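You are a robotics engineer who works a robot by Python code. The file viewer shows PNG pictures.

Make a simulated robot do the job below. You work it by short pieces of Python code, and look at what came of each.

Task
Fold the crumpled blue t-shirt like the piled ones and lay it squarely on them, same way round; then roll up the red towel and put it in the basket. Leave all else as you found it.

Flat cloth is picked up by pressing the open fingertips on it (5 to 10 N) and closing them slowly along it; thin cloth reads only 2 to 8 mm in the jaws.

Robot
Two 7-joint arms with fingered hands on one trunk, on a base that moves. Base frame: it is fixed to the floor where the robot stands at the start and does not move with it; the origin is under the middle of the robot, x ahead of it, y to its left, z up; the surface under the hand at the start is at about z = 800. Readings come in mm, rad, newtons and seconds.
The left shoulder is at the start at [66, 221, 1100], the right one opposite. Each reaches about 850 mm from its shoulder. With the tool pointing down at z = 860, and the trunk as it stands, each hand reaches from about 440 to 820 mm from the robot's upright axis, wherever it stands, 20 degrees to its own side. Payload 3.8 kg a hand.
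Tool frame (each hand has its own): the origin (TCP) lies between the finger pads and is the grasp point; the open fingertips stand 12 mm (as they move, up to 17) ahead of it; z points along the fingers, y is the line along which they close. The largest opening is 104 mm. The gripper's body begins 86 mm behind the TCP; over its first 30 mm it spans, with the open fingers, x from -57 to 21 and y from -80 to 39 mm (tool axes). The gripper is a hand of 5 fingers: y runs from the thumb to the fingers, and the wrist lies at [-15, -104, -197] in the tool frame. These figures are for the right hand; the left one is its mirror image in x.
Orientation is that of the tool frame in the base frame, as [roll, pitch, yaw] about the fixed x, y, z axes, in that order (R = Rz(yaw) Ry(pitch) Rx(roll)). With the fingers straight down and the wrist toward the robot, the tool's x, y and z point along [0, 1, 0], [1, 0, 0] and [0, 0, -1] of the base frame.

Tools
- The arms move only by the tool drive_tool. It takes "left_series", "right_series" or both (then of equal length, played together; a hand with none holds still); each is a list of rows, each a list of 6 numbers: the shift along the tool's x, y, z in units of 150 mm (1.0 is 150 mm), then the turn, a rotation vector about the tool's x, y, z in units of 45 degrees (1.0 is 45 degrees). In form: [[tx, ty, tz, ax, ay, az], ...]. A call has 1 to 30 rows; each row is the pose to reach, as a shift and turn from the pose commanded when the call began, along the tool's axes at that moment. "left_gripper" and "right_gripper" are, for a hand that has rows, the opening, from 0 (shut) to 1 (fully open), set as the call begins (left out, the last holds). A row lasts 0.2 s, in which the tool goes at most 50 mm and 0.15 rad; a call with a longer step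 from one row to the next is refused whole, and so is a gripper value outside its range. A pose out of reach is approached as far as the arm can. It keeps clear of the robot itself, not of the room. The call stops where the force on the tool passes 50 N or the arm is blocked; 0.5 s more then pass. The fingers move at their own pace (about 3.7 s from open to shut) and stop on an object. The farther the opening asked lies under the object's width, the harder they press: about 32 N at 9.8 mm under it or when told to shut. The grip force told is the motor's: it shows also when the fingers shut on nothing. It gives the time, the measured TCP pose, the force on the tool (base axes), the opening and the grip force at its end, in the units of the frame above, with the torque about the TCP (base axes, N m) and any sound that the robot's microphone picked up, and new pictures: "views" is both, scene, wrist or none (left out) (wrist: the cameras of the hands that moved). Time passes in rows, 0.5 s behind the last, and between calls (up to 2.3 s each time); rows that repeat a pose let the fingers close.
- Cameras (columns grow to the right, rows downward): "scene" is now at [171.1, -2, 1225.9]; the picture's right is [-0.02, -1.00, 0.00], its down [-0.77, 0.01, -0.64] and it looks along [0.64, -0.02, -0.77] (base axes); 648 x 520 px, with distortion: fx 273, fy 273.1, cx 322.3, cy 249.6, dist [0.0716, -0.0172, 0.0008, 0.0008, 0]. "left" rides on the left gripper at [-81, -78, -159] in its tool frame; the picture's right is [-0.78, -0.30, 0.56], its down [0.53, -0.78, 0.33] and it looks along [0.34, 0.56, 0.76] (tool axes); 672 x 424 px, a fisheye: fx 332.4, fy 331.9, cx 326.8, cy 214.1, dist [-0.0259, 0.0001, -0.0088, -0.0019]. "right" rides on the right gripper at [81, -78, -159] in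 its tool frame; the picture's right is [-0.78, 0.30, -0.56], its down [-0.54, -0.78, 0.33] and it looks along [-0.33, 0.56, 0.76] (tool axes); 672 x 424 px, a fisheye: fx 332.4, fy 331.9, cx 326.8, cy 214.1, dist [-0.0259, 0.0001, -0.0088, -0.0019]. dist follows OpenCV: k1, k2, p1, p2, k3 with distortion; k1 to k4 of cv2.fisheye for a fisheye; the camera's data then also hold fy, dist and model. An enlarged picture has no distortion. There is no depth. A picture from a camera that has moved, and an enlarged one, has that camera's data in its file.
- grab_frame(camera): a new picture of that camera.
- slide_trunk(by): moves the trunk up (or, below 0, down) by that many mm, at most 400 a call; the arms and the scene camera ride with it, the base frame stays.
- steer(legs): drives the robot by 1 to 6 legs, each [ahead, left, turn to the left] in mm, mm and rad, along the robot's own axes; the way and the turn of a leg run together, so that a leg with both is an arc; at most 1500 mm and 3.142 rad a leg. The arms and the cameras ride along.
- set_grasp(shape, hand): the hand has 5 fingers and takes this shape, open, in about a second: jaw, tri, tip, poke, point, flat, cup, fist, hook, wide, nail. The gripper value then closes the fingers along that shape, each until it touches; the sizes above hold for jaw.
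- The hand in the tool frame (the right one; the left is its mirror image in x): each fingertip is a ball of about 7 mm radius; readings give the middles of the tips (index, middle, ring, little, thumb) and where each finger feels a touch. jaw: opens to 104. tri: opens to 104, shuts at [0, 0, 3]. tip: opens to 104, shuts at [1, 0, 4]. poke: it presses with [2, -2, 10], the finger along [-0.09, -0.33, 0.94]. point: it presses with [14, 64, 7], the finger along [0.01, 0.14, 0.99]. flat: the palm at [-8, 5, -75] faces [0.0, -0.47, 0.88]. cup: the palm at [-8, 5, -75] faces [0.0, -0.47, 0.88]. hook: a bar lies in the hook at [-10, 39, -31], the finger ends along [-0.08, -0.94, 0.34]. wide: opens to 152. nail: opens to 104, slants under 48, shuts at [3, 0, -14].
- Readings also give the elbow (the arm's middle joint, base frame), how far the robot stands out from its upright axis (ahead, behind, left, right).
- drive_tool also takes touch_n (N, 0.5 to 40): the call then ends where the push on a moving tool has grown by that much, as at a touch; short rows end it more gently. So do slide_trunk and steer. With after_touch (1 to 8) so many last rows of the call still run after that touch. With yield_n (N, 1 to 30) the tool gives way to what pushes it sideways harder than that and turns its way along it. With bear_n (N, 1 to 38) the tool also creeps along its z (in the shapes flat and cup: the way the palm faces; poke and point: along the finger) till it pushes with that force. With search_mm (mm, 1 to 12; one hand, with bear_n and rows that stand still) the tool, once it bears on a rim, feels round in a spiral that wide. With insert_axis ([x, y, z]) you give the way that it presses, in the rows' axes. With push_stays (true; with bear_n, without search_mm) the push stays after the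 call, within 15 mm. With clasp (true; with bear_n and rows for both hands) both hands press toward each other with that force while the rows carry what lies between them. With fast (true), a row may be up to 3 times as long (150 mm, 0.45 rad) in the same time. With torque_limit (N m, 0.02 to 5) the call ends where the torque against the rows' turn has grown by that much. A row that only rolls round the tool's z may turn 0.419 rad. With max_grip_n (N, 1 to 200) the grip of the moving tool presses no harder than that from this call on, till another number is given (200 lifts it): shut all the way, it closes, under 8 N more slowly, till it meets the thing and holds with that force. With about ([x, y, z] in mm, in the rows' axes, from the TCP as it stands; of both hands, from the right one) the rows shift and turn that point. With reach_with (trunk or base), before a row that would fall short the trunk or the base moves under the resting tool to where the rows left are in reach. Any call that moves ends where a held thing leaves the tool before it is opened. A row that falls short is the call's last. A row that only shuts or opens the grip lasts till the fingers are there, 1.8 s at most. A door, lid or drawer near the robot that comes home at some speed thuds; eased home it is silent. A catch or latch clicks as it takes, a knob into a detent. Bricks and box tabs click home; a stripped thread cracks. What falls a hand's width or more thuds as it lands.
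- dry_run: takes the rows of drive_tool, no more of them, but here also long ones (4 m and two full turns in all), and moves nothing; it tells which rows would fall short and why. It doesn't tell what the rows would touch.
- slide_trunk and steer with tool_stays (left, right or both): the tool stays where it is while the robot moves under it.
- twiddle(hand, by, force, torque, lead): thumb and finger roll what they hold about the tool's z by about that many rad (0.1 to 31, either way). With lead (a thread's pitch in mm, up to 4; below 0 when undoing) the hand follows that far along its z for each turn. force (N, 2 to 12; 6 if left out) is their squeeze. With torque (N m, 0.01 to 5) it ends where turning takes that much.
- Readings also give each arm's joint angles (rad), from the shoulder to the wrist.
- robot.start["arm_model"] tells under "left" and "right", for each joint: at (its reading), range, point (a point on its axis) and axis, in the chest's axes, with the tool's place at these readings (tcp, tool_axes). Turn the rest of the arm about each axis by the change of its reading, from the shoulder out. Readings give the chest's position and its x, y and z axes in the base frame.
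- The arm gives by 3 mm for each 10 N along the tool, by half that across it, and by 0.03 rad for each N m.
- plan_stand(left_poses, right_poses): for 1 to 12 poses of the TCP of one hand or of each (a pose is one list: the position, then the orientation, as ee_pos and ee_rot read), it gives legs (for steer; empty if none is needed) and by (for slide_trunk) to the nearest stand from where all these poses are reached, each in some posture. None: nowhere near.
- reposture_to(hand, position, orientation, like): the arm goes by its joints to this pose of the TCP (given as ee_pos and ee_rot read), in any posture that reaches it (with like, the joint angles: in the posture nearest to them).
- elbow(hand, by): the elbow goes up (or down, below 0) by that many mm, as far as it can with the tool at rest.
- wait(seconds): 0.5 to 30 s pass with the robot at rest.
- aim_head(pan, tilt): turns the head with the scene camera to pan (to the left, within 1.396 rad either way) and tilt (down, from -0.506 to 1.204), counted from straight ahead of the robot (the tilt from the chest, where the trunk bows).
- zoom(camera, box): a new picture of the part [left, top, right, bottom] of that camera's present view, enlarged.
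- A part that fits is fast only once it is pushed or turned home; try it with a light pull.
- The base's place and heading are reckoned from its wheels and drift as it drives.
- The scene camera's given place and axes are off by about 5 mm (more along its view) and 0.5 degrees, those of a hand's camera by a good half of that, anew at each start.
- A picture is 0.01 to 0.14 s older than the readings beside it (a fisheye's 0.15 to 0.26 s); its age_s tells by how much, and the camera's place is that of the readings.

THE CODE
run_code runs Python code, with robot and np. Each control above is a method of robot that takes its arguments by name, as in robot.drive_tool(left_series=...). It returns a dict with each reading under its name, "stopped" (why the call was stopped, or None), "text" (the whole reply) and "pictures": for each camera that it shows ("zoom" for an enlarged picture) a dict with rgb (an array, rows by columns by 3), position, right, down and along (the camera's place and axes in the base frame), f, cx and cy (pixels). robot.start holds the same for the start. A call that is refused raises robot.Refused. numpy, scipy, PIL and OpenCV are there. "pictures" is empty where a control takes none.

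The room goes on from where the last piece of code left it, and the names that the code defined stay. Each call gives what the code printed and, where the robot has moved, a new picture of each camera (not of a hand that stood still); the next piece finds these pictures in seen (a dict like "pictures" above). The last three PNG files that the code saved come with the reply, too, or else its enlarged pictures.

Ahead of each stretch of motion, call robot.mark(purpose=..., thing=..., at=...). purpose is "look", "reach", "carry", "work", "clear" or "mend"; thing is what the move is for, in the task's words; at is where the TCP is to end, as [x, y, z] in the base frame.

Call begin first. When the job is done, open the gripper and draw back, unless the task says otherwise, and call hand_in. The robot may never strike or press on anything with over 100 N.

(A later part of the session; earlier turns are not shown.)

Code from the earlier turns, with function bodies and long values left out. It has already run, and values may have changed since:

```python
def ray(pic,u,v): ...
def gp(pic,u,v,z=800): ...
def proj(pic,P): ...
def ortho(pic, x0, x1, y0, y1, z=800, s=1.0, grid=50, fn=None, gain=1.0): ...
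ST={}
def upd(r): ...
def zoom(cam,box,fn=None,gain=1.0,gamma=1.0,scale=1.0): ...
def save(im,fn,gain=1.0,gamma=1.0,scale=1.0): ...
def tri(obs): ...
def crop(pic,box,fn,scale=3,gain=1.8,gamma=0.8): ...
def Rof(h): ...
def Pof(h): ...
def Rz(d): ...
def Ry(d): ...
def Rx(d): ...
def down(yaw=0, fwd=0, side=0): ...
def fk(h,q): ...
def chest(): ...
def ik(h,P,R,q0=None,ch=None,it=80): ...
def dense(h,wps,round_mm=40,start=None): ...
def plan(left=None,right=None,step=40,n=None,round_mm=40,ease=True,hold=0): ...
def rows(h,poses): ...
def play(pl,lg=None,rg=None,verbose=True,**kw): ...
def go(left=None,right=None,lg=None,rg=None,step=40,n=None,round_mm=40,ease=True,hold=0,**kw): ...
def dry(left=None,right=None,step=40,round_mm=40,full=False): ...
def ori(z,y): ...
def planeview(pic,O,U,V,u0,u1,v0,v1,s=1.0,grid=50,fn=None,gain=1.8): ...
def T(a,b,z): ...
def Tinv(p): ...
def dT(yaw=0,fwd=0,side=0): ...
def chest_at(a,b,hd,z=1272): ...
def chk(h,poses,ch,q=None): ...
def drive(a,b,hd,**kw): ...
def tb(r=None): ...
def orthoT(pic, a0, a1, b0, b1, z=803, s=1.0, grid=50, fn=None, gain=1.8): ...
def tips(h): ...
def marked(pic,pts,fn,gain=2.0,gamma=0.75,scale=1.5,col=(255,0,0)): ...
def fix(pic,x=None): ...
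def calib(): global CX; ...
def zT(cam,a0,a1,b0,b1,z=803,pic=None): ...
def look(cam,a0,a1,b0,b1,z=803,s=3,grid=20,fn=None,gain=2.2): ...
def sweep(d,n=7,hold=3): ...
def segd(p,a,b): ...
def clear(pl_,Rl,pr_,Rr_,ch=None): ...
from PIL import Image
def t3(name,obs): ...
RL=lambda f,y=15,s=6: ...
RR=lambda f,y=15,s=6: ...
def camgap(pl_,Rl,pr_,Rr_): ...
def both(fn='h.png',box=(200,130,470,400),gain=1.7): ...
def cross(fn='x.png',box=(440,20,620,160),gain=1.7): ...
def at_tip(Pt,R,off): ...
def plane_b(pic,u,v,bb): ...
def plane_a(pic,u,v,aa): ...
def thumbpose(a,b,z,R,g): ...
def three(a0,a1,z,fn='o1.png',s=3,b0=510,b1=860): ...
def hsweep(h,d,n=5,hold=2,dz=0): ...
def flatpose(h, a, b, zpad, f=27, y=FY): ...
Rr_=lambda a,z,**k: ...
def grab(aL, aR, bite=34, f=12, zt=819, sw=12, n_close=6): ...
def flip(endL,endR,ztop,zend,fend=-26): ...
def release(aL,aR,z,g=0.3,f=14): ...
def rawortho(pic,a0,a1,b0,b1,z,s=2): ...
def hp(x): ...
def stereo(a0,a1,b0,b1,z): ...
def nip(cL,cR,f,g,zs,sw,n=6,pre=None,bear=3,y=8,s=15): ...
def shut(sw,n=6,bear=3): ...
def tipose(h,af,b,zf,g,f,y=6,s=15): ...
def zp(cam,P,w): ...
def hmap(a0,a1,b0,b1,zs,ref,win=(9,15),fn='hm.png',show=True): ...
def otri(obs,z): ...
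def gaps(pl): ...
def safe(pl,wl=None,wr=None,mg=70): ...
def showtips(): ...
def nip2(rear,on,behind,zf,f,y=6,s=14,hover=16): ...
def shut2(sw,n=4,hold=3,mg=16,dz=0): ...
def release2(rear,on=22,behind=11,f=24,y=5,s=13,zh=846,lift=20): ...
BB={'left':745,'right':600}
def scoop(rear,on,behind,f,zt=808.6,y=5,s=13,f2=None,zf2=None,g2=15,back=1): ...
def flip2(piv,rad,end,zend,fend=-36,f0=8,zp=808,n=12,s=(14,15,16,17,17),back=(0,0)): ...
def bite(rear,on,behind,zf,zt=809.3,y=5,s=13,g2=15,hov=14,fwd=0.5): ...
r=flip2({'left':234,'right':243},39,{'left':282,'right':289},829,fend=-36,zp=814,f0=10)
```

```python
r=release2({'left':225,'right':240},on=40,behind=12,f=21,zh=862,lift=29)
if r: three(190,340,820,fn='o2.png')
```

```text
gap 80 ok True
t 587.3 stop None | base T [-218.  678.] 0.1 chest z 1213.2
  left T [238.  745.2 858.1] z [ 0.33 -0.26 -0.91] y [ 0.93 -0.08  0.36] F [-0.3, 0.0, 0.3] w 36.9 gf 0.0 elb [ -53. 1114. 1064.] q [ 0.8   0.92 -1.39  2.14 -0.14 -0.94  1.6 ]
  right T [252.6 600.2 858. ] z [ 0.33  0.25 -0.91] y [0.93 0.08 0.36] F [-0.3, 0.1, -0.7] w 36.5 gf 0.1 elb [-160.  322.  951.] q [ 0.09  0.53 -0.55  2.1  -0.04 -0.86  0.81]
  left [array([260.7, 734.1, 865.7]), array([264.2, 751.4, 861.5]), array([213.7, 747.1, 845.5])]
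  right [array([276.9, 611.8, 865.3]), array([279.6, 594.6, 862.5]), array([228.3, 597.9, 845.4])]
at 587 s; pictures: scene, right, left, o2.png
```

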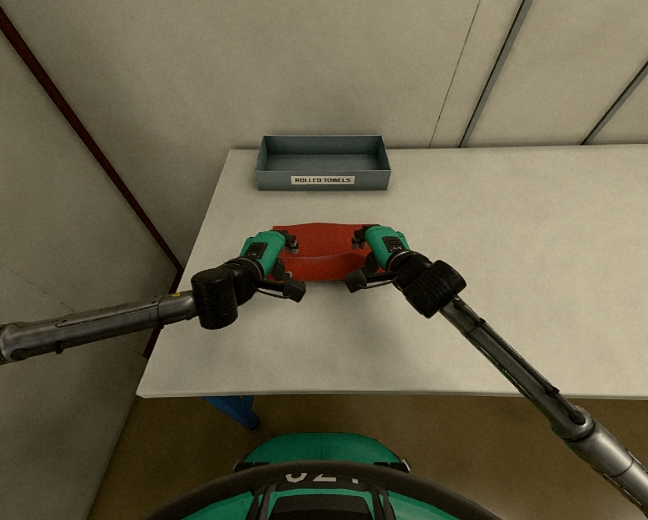

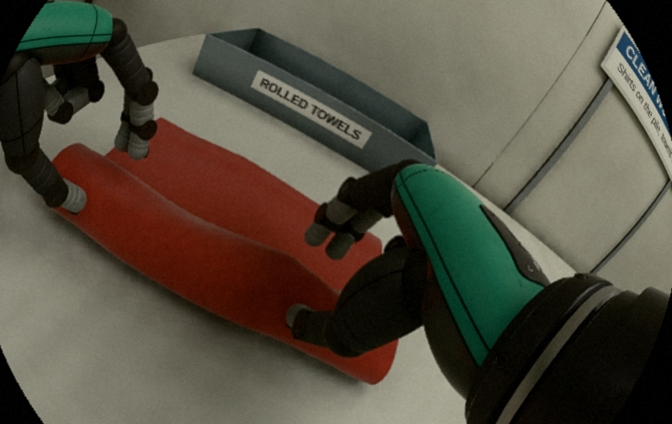

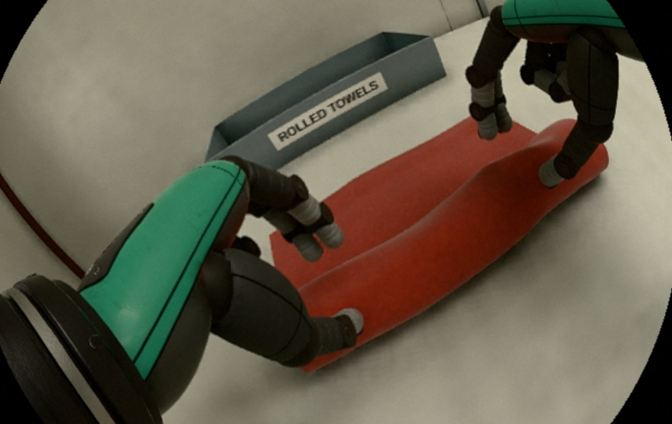

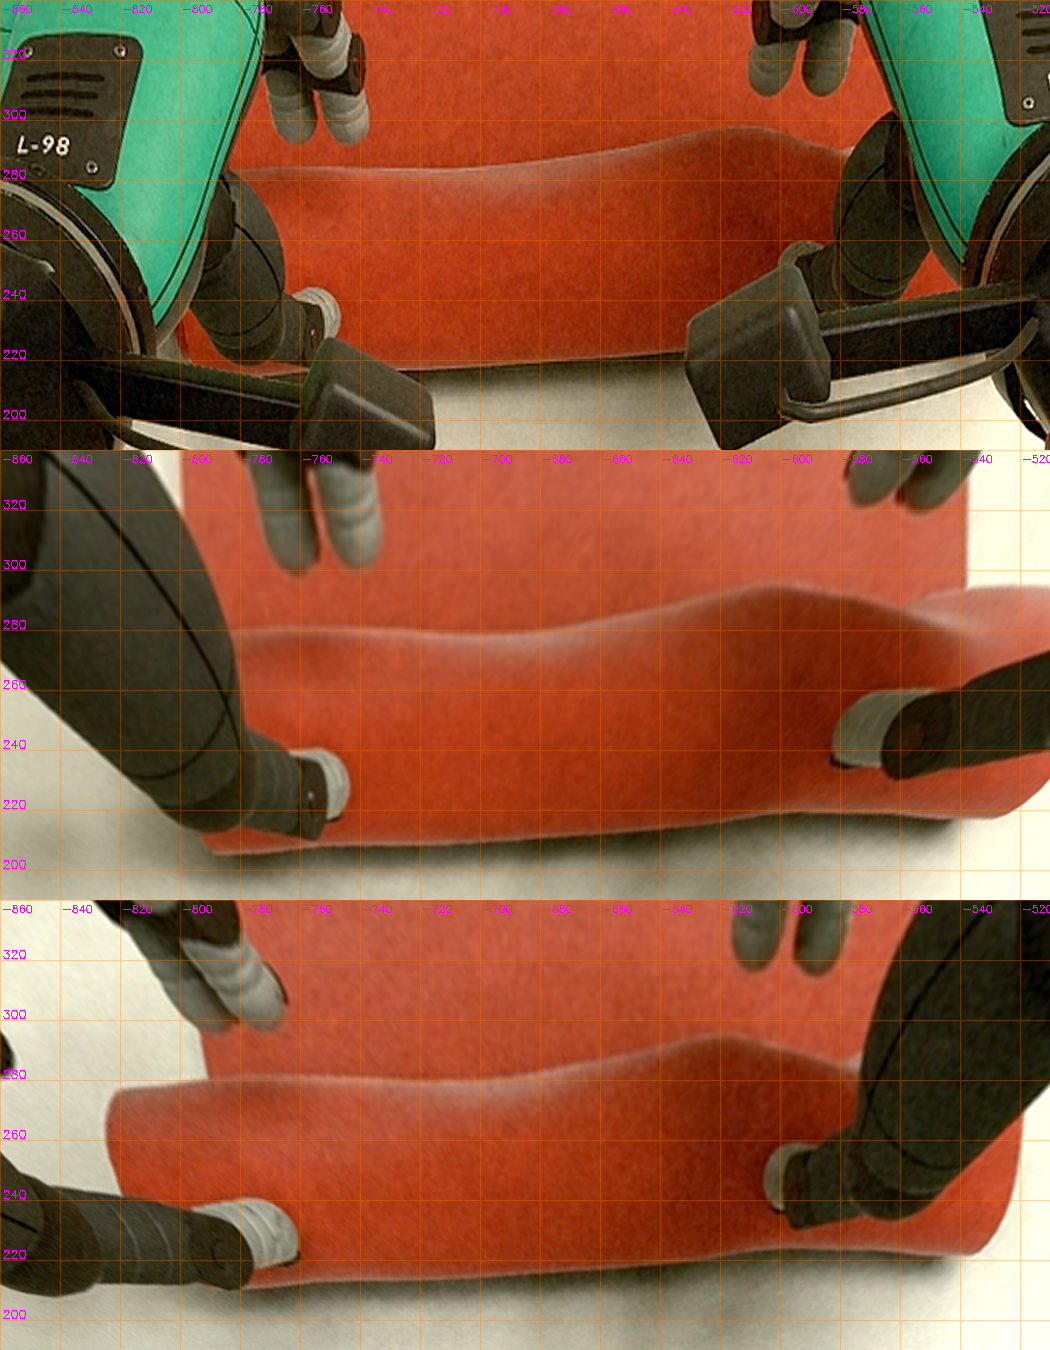

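```python
def bite2(rear,on,behind,zf,zt=809.3,y=5,s=13,g2=17,hov=16,fwd=0.5,df=8,dzf=-1):
    dz=zf-zt+2.6; f=np.degrees(np.arctan2(dz/np.cos(np.radians(s)),on+behind)); g=(on+behind)/np.cos(np.radians(f))-15.8
    W={h:[tipose(h,rear[h]+on-3,BB[h],zf+hov+4,g,f,y,s),tipose(h,rear[h]+on,BB[h],zf,g,f,y,s)] for h in('left','right')}
    pl=plan(W['left'],W['right'],10,round_mm=5)
    n=int(round((g-g2)/5.4))+1; us=[min(1,(i+1)*5.4/(g-g2)) for i in range(n)]
    p2={h:[tipose(h,rear[h]+on+fwd*u,BB[h],zf+dzf*u,g+(g2-g)*u,f+df*u,y,s) for u in us] for h in('left','right')}
    print('g',round(g,1),'f',round(f,1))
    if not safe(pl,W['left']+p2['left'][-1:],W['right']+p2['right'][-1:]): return None
    robot.mark(purpose='reach',thing='red towel',at=W['right'][-1][0].tolist())
    r=play(pl,lg=g/104,rg=g/104,verbose=False); tb(r); showtips()
    r=play(p2,lg=g2/104,rg=g2/104,verbose=False); tb(r); showtips(); return r
r=bite2({'left':217,'right':233},40,10,826)
both('h0.png',(230,170,450,390)); cross('x.png',(440,70,600,230))
```

```text
g 38.0 f 21.6
gap 83 ok True
t 588.9 stop None | base T [-218.  678.] 0.1 chest z 1213.3
  left T [229.5 744.7 822.4] z [ 0.33 -0.26 -0.91] y [ 0.93 -0.08  0.36] F [-0.2, 0.1, 1.6] w 37.6 gf 0.0 elb [ -61. 1107. 1049.] q [ 0.72  0.89 -1.4   2.07 -0.26 -0.9   1.66]
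  right T [245.9 599.9 822.8] z [ 0.34  0.26 -0.9 ] y [0.93 0.08 0.37] F [-0.7, 0.1, 2.1] w 37.2 gf 0.2 elb [-176.  326.  947.] q [ 0.03  0.51 -0.55  2.03 -0.1  -0.74  0.83]
  left [array([253.7, 733.8, 829.6]), array([255.6, 750.9, 825.8]), array([205.2, 746.6, 809.8])]
  right [array([270.2, 611.5, 830.4]), array([273. , 594.4, 827.4]), array([221.8, 597.5, 810. ])]
t 590.4 stop None | base T [-218.  678.] 0.1 chest z 1214.1
  left T [239.  744.8 822.5] z [ 0.46 -0.27 -0.84] y [ 0.86 -0.07  0.5 ] F [-0.5, -0.4, 2.5] w 16.3 gf 3.0 elb [ -72. 1104. 1037.] q [ 0.64  0.87 -1.38  2.02 -0.54 -0.87  1.79]
  right T [255.1 600.2 823.1] z [ 0.45  0.26 -0.85] y [0.87 0.08 0.49] F [-1.3, 0.3, 3.1] w 19.4 gf 11.3 elb [-192.  337.  943.] q [-0.03  0.47 -0.53  1.99 -0.29 -0.58  0.9 ]
  left [array([251.5, 733.9, 827.4]), array([256. , 750.4, 825.2]), array([227.2, 742.9, 814.2])]
  right [array([267., 610., 829.]), array([271.3, 593.5, 826.6]), array([245.8, 601.3, 817.9])]
at 591 s; pictures: scene, right, left, h0.png, x.png
```

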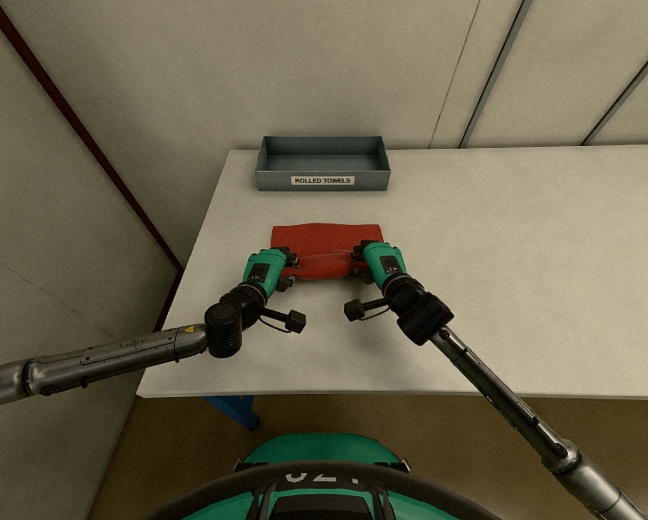

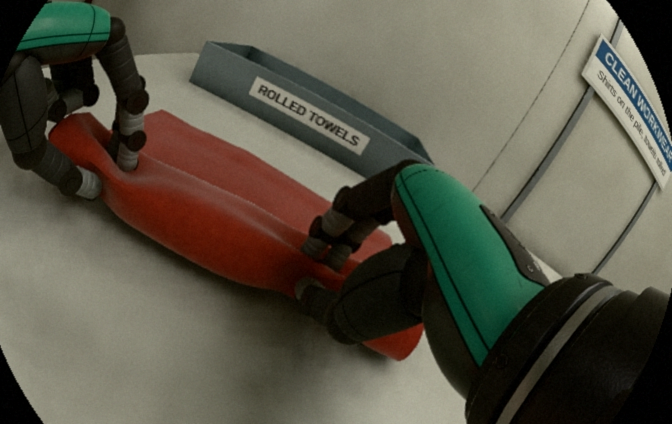

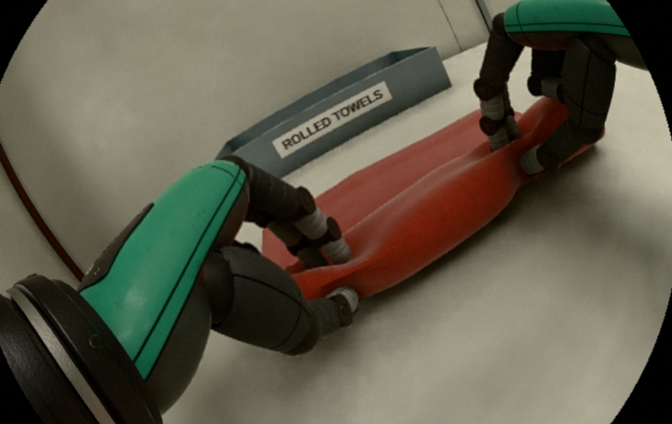

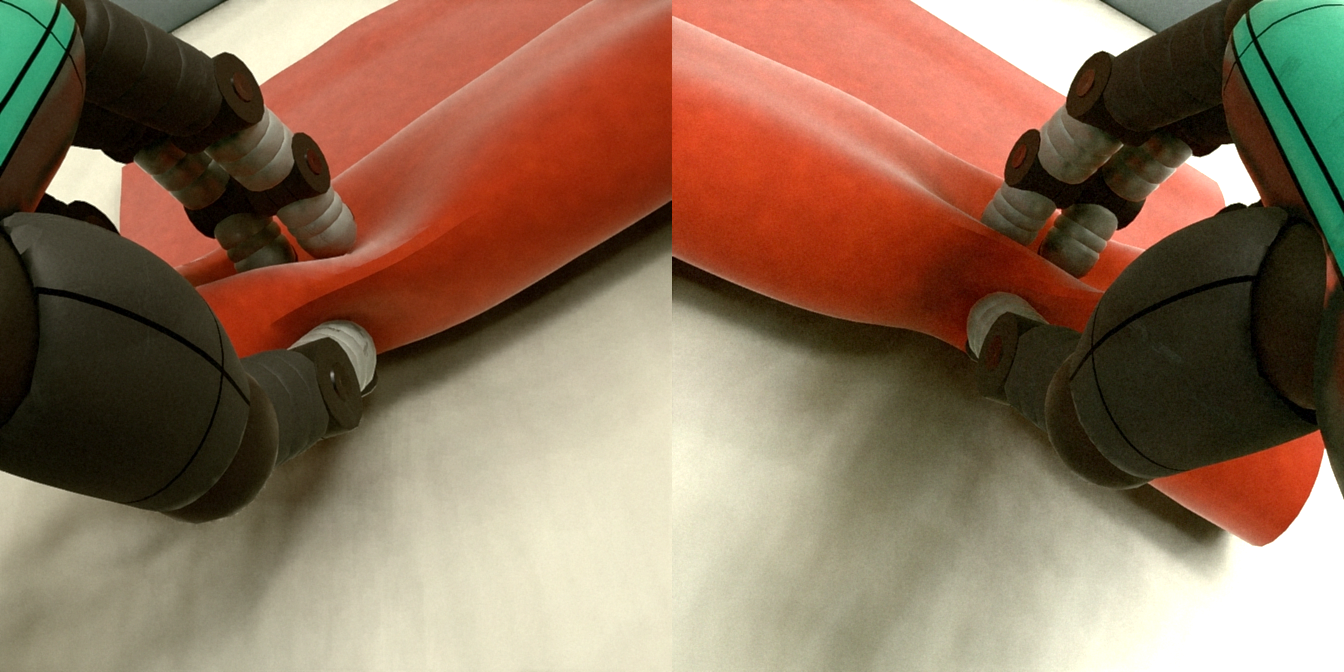

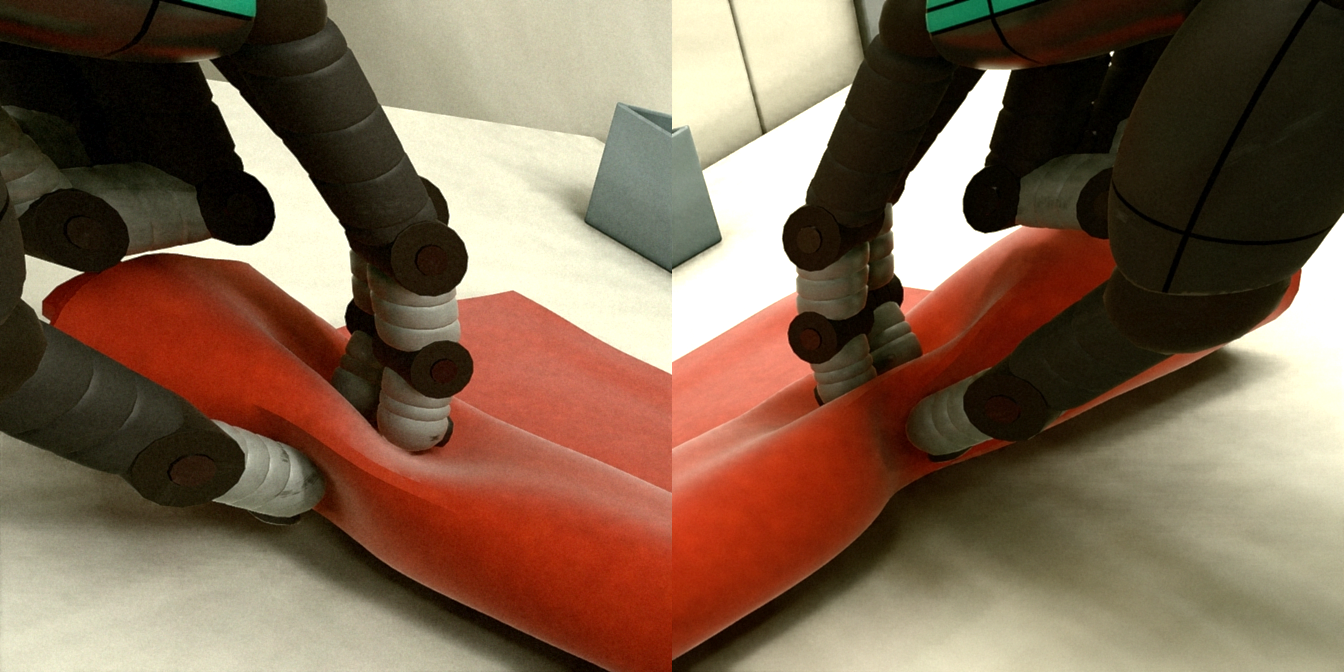

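```python
r=shut2(3,n=3,hold=1,mg=16)
if min(ST['left_grip_width'],ST['right_grip_width'])>3:
    r=flip2({'left':272,'right':282},44,{'left':329,'right':335},831,fend=-36,zp=814,f0=16,n=13)
    both('h0.png',(170,130,470,424))
    three(250,420,820,fn='o2.png')
else: both('h0.png',(230,170,450,390)); cross('x.png',(440,70,600,230))
```

```text
t 591.9 stop None | base T [-218.  678.] 0.1 chest z 1214.1
  left T [241.8 743.8 823.2] z [ 0.46 -0.27 -0.84] y [ 0.86 -0.08  0.5 ] F [-0.6, -1.0, 3.5] w 13.3 gf 16.5 elb [ -70. 1103. 1036.] q [ 0.65  0.87 -1.38  2.01 -0.54 -0.87  1.79]
  right T [257.9 600.3 823.4] z [ 0.46  0.26 -0.85] y [0.87 0.08 0.49] F [-1.4, 0.5, 4.3] w 14.1 gf 16.0 elb [-189.  337.  943.] q [-0.02  0.47 -0.53  1.98 -0.29 -0.58  0.9 ]
  left [array([254. , 733.5, 827.9]), array([257.3, 749.9, 825.3]), array([233.4, 741.9, 816.5])]
  right [array([268.5, 609.6, 828. ]), array([273.5, 593.7, 826.7]), array([249.4, 603.1, 816.8])]
[[-8.4, 13.7, 4.5], [8.5, 14.0, 3.7], [24.8, -5.0, -64.8], [37.0, -5.2, -70.1], [-2.2, -10.4, 2.3]] [[7.7, 12.2, 3.4], [-8.8, 14.6, 2.6], [-25.3, -5.1, -65.0], [-36.7, -4.7, -69.8], [3.1, -10.4, 2.5]]
[[241.0, 845.0], [262.0, 856.0], [289.0, 857.0], [313.0, 848.0], [329.0, 831.0]] [[251.0, 845.0], [271.0, 856.0], [297.0, 857.0], [320.0, 848.0], [335.0, 831.0]]
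gap 79 ok True
t 595.0 stop None | base T [-218.  678.] 0.1 chest z 1213.2
  left T [330.9 744.4 829.6] z [-0.57 -0.27 -0.78] y [ 0.81 -0.03 -0.59] F [0.7, 0.1, 1.4] w 8.4 gf 16.1 elb [  73.  972. 1099.] q [ 1.22  0.35 -1.31  0.96  1.36 -1.27  0.69]
  right T [336.7 599.6 829.7] z [-0.57  0.28 -0.77] y [ 0.81  0.03 -0.59] F [-1.0, 0.4, 1.1] w 7.6 gf 16.0 elb [  49.  429. 1039.] q [ 0.94  0.15 -0.57  0.93  0.73 -1.54  0.5 ]
  left [array([336.5, 735. , 824.2]), array([334.9, 751.1, 820.3]), array([318.1, 743.1, 835.8])]
  right [array([343.2, 608.4, 824. ]), array([341.8, 591.8, 819.4]), array([326.1, 601. , 834.1])]
at 595 s; pictures: scene, right, left, h0.png, o2.png
```

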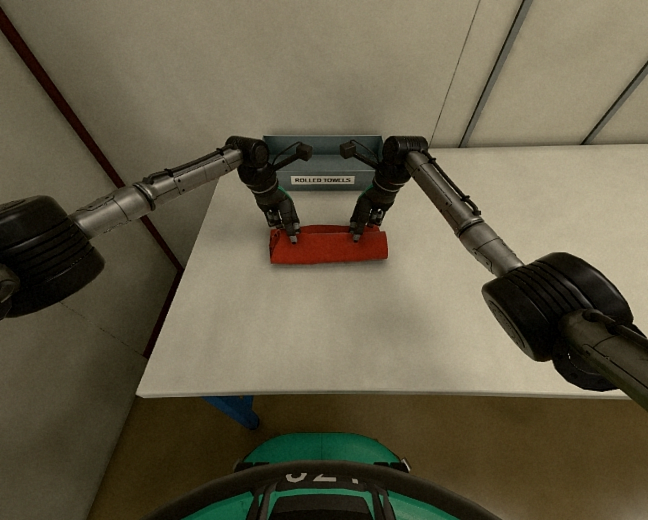

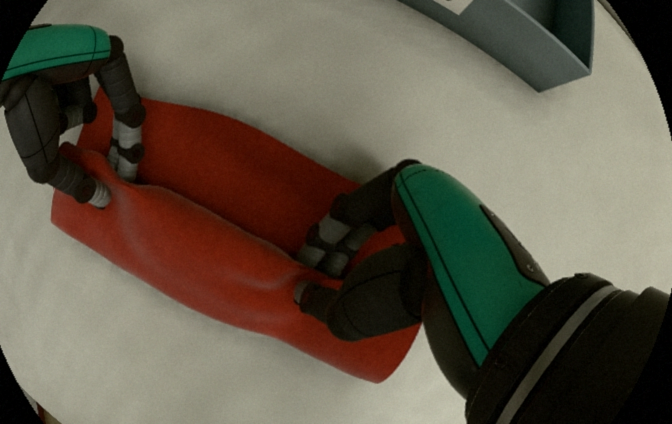

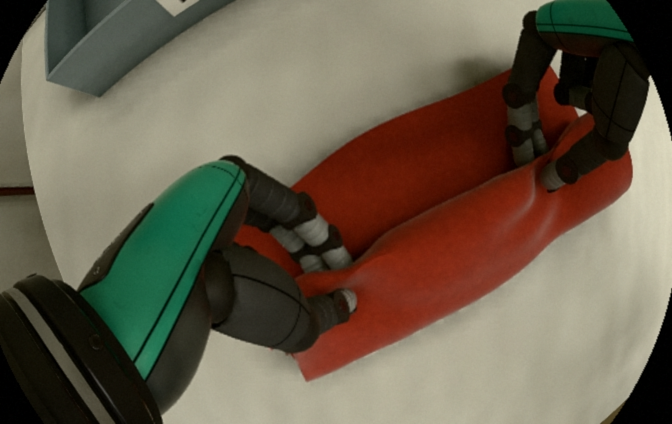

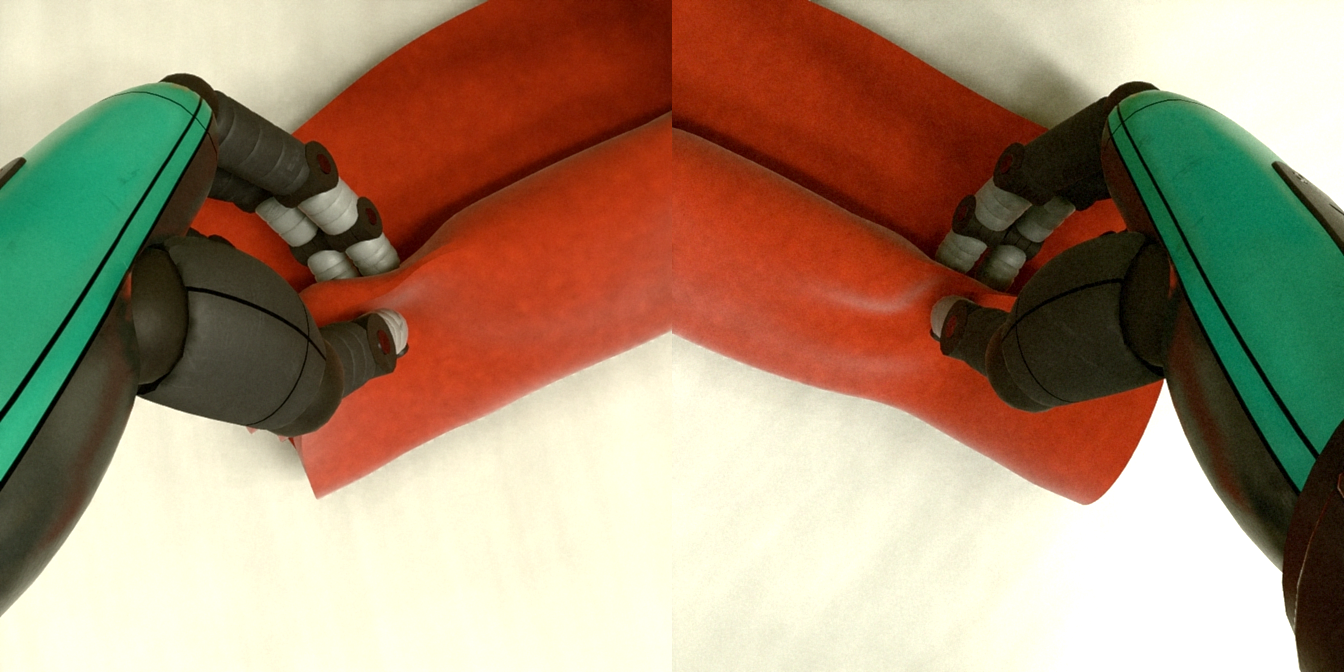

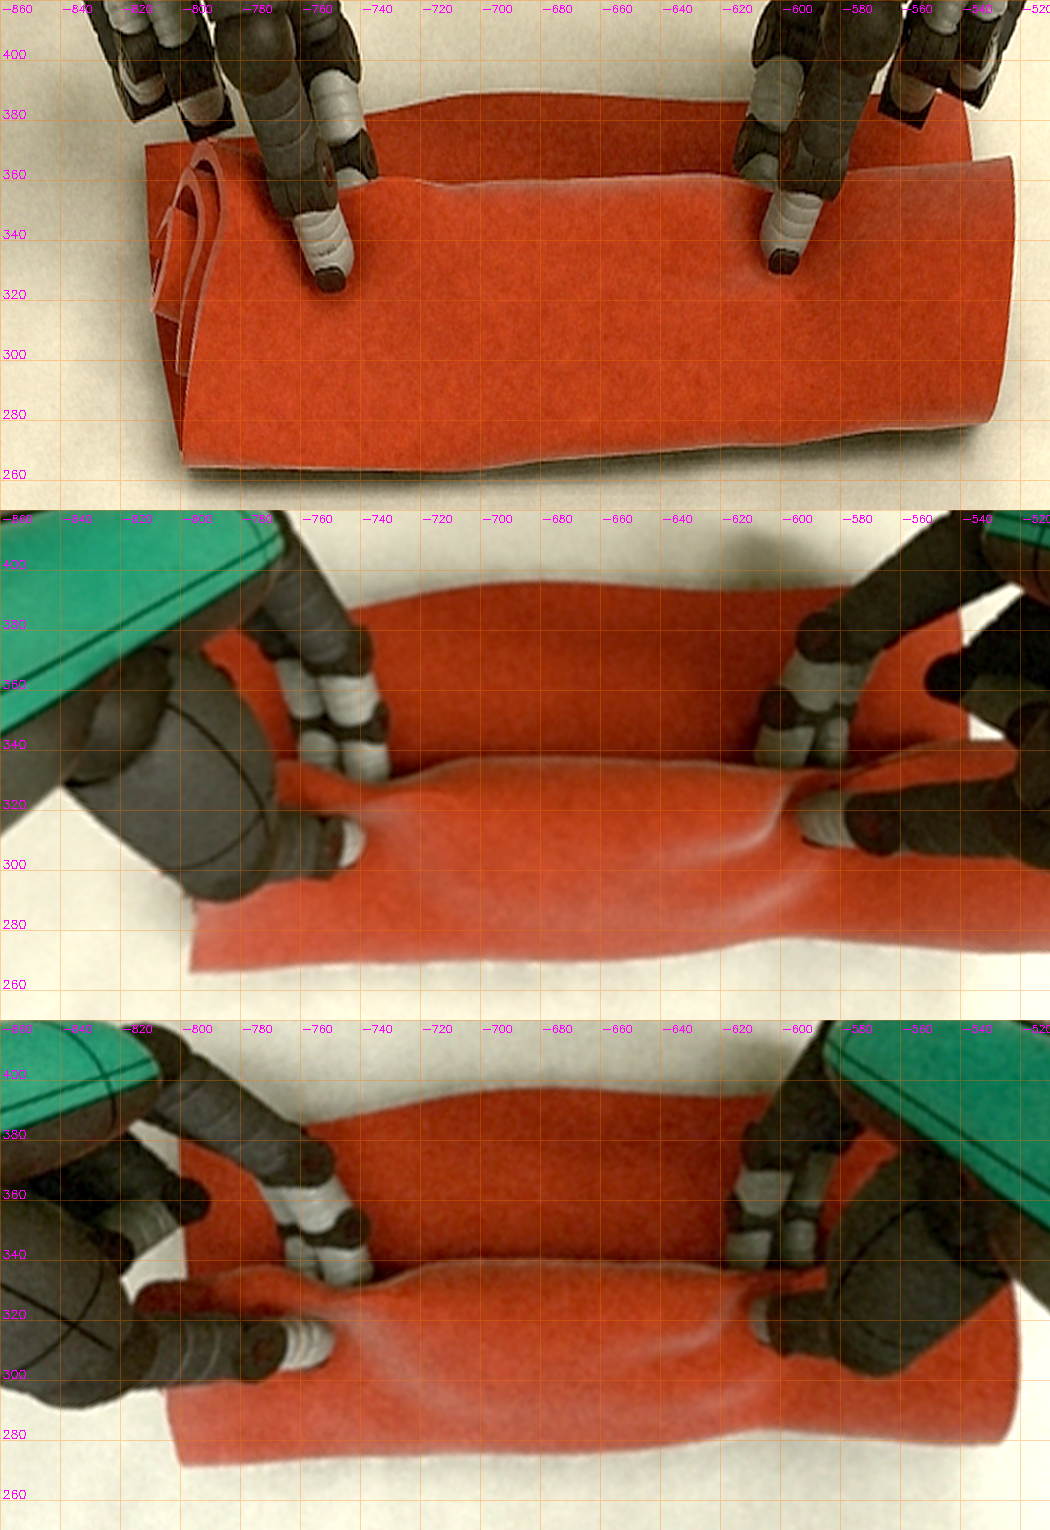

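```python
tb(); showtips()
three(220,460,820,fn='o2.png')
cross('x.png')
p=zoom('scene',[130,200,520,480],'s.png',gain=1.4)
```

```text
t 595.0 stop None | base T [-218.  678.] 0.1 chest z 1213.2
  left T [330.9 744.4 829.6] z [-0.57 -0.27 -0.78] y [ 0.81 -0.03 -0.59] F [0.7, 0.1, 1.4] w 8.4 gf 16.1 elb [  73.  972. 1099.] q [ 1.22  0.35 -1.31  0.96  1.36 -1.27  0.69]
  right T [336.7 599.6 829.7] z [-0.57  0.28 -0.77] y [ 0.81  0.03 -0.59] F [-1.0, 0.4, 1.1] w 7.6 gf 16.0 elb [  49.  429. 1039.] q [ 0.94  0.15 -0.57  0.93  0.73 -1.54  0.5 ]
  left [array([336.5, 735. , 824.2]), array([334.9, 751.1, 820.3]), array([318.1, 743.1, 835.8])]
  right [array([343.2, 608.4, 824. ]), array([341.8, 591.8, 819.4]), array([326.1, 601. , 834.1])]
at 595 s; pictures: x.png, s.png
```

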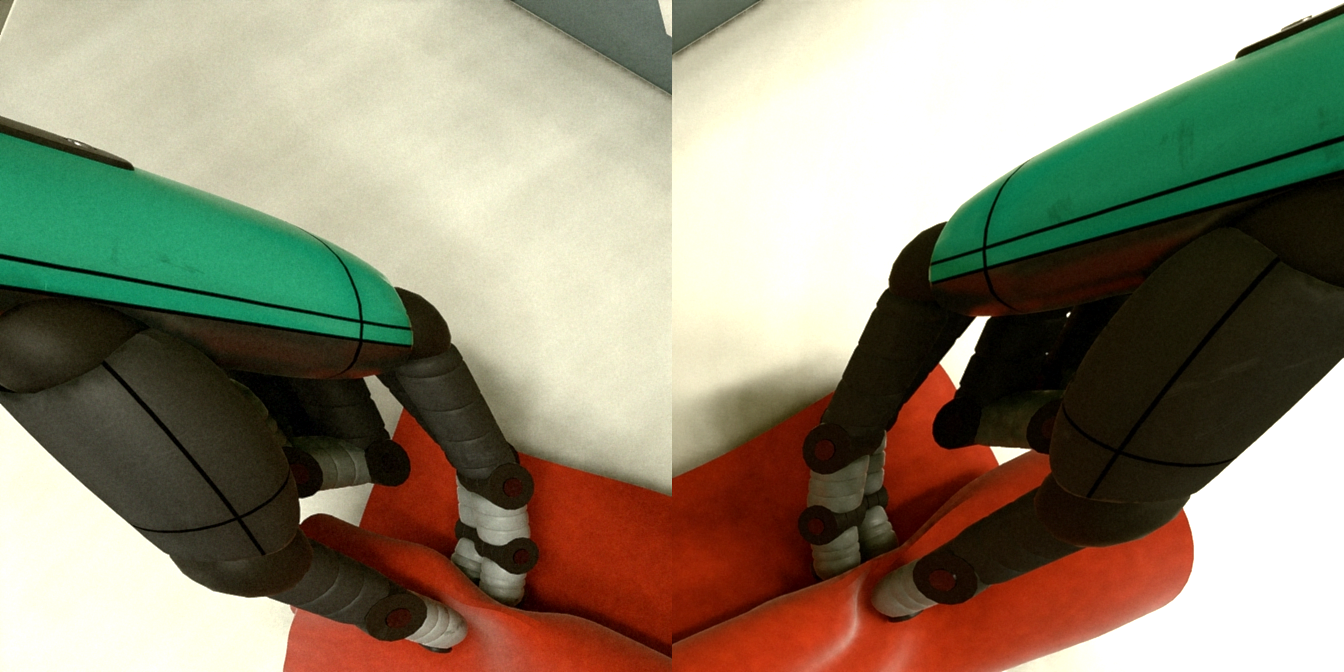

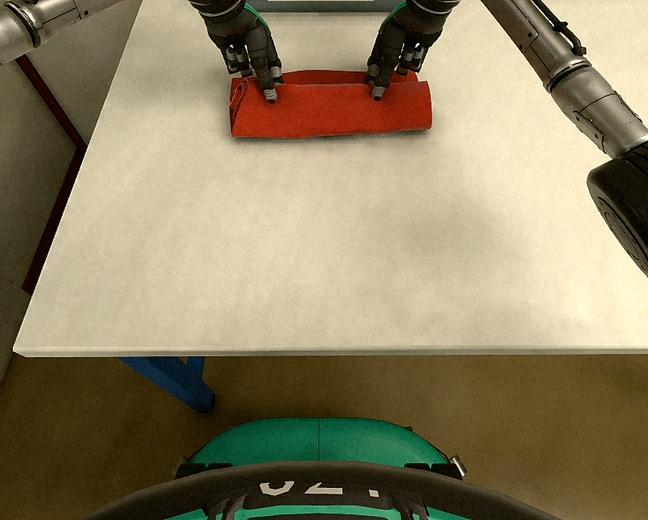

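View o2.png

```text
The path o2.png is not an absolute path, it should start with `/`. Maybe you meant /o2.png?
```

```python
import os
print(os.getcwd())
p1=zoom('scene',[255,232,315,292]); p2=zoom('scene',[345,232,405,292])
Image.fromarray(np.clip(np.hstack([p1['rgb'],p2['rgb']])*1.8,0,255).astype(np.uint8)).save('e.png')
both('h.png',box=(120,100,520,424))
Image.open('o2.png').save('o3.png')
```

```text
/workdir/runs/start0
at 595 s; pictures: e.png, h.png
```

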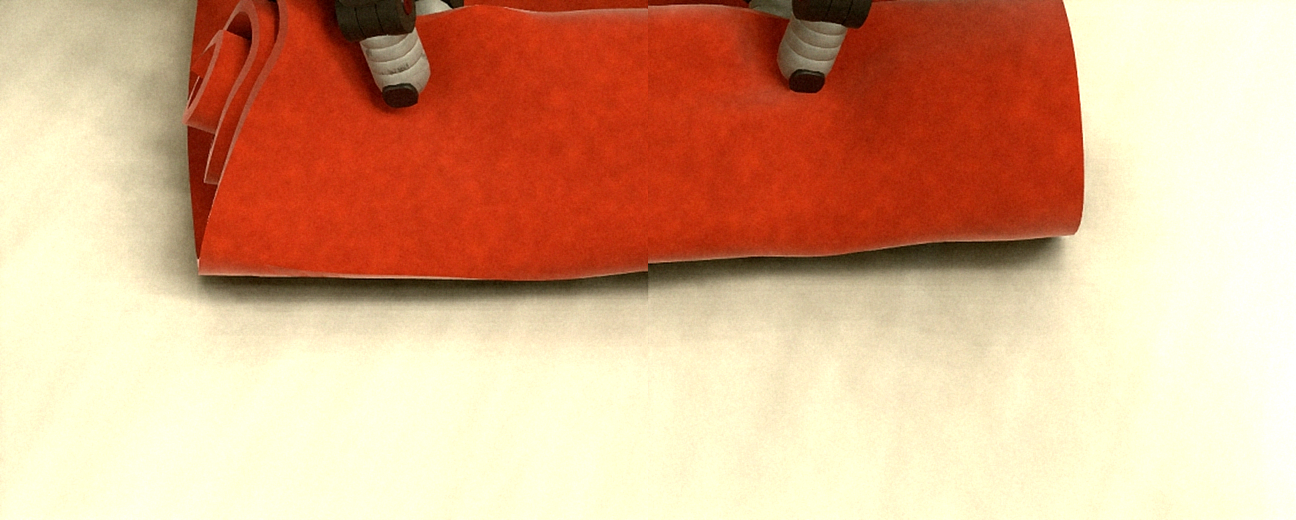

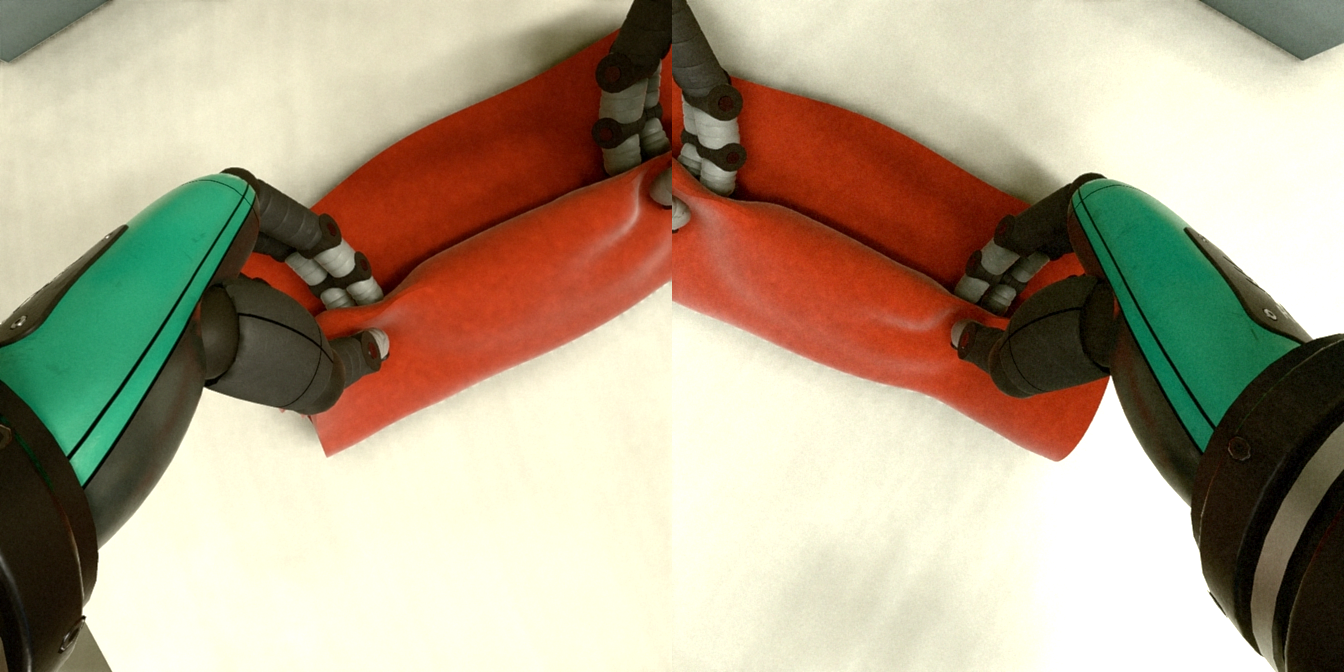

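View /workdir/runs/start0/o2.png

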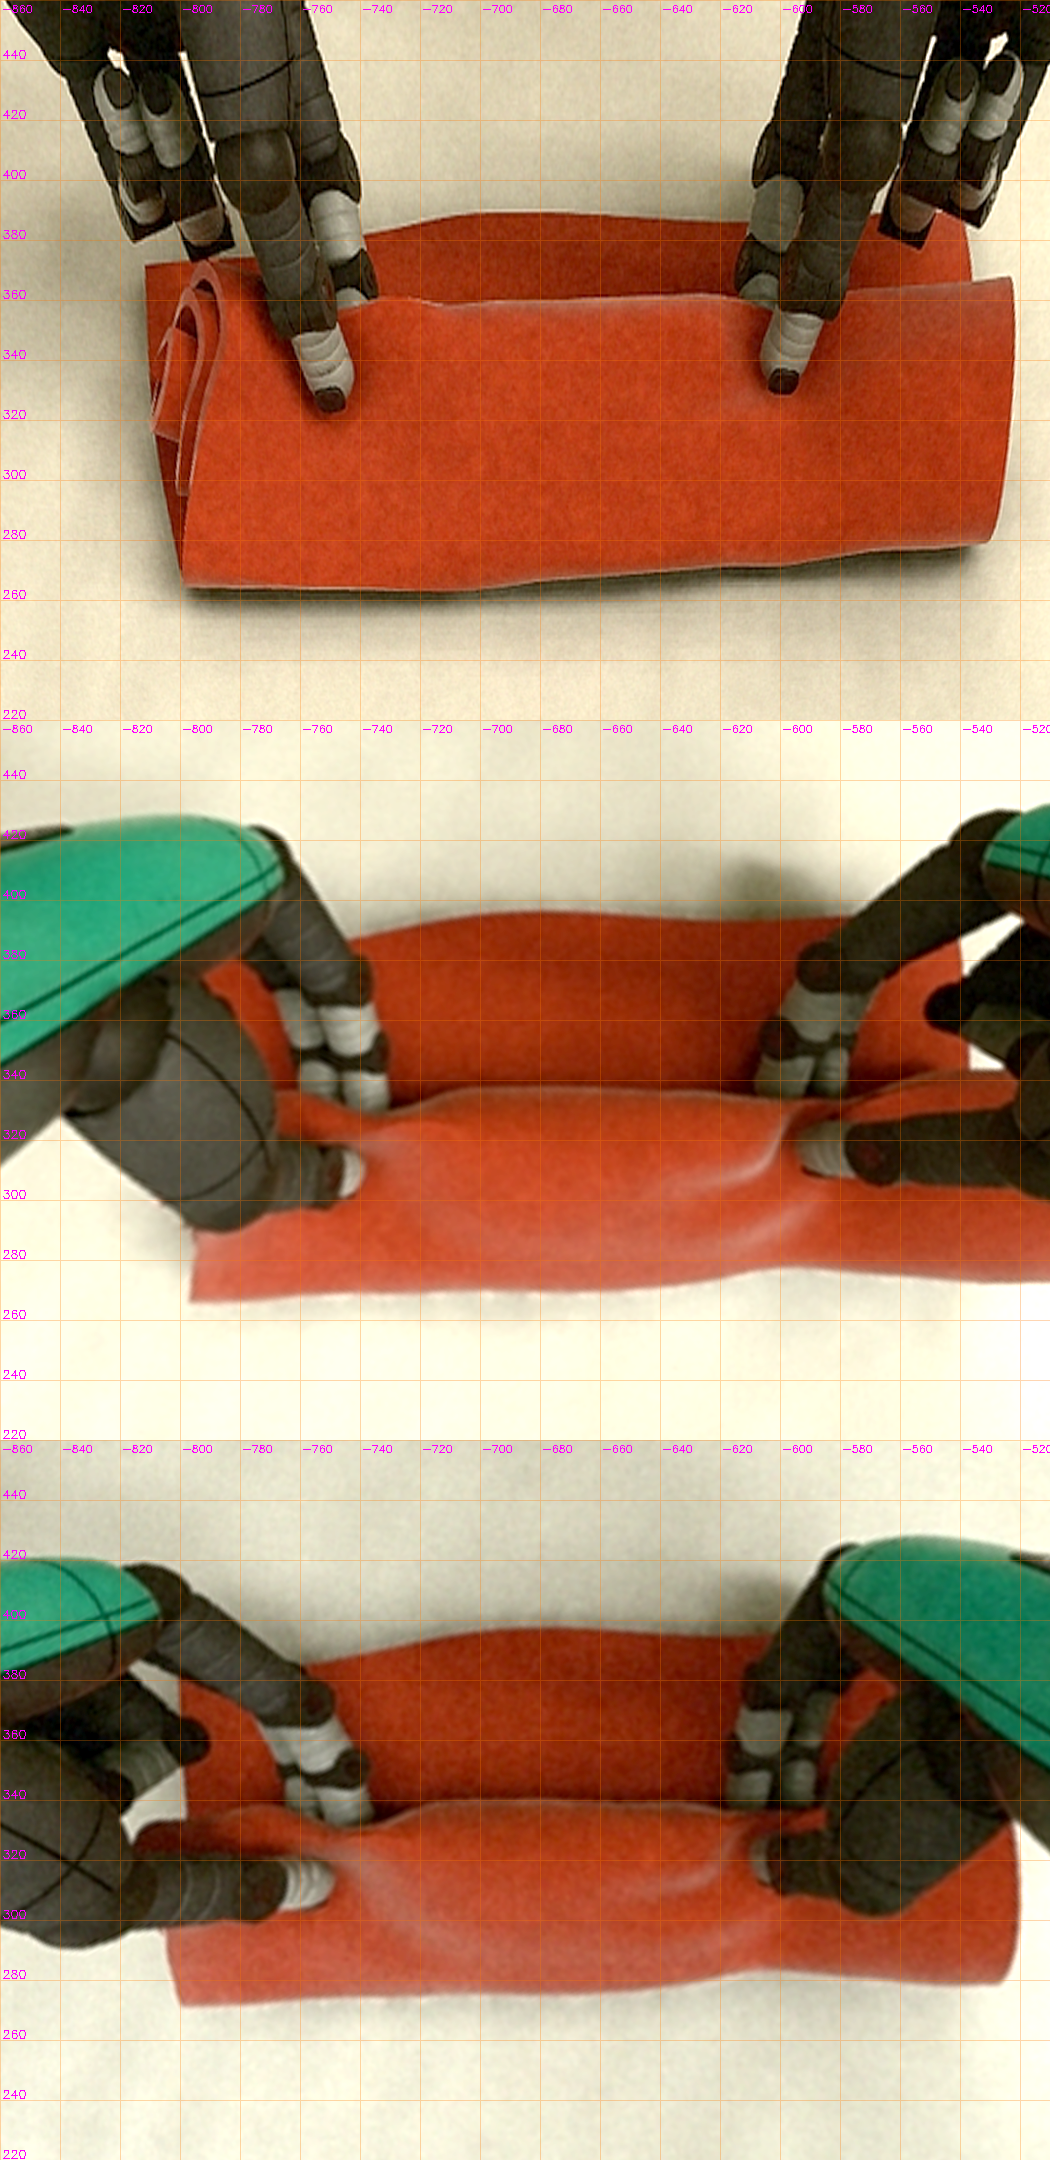

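```python
WL=[(T(340,744.4,829.5),RL(-37,2,17)),(T(349,744.4,825.5),RL(-38,2,17))]
WR=[(T(344,599.6,829.5),RR(-37,2,17)),(T(351,599.6,825.5),RR(-38,2,17))]
pl=plan(WL,WR,n=5,round_mm=4)
if safe(pl,WL,WR,mg=68):
    robot.mark(purpose='work',thing='red towel',at=WR[-1][0].tolist())
    r=play(pl,verbose=False); tb(r); showtips()
three(240,440,820,fn='o2.png')
p1=zoom('scene',[255,222,315,282]); p2=zoom('scene',[345,222,405,282])
Image.fromarray(np.clip(np.hstack([p1['rgb'],p2['rgb']])*1.8,0,255).astype(np.uint8)).save('e.png')
```

```text
gap 80 ok True
t 596.4 stop None | base T [-218.  678.] 0.1 chest z 1213.2
  left T [348.4 744.6 825.5] z [-0.6  -0.28 -0.75] y [ 0.79 -0.03 -0.62] F [-0.3, 0.3, 1.2] w 8.0 gf 16.4 elb [  82.  933. 1104.] q [ 1.25  0.22 -1.28  0.69  1.4  -1.3   0.56]
  right T [350.4 599.5 825.8] z [-0.59  0.27 -0.76] y [ 0.79  0.03 -0.61] F [-1.3, 0.6, 2.3] w 7.2 gf 16.1 elb [  65.  447. 1061.] q [ 1.03  0.09 -0.57  0.72  0.73 -1.5   0.44]
  left [array([353.7, 735.1, 819.9]), array([351.9, 751.2, 815.9]), array([335.8, 743.2, 832.2])]
  right [array([356.8, 608.3, 819.9]), array([355.2, 591.8, 815.4]), array([339.9, 601.1, 831. ])]
at 596 s; pictures: scene, right, left, o2.png, e.png
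```

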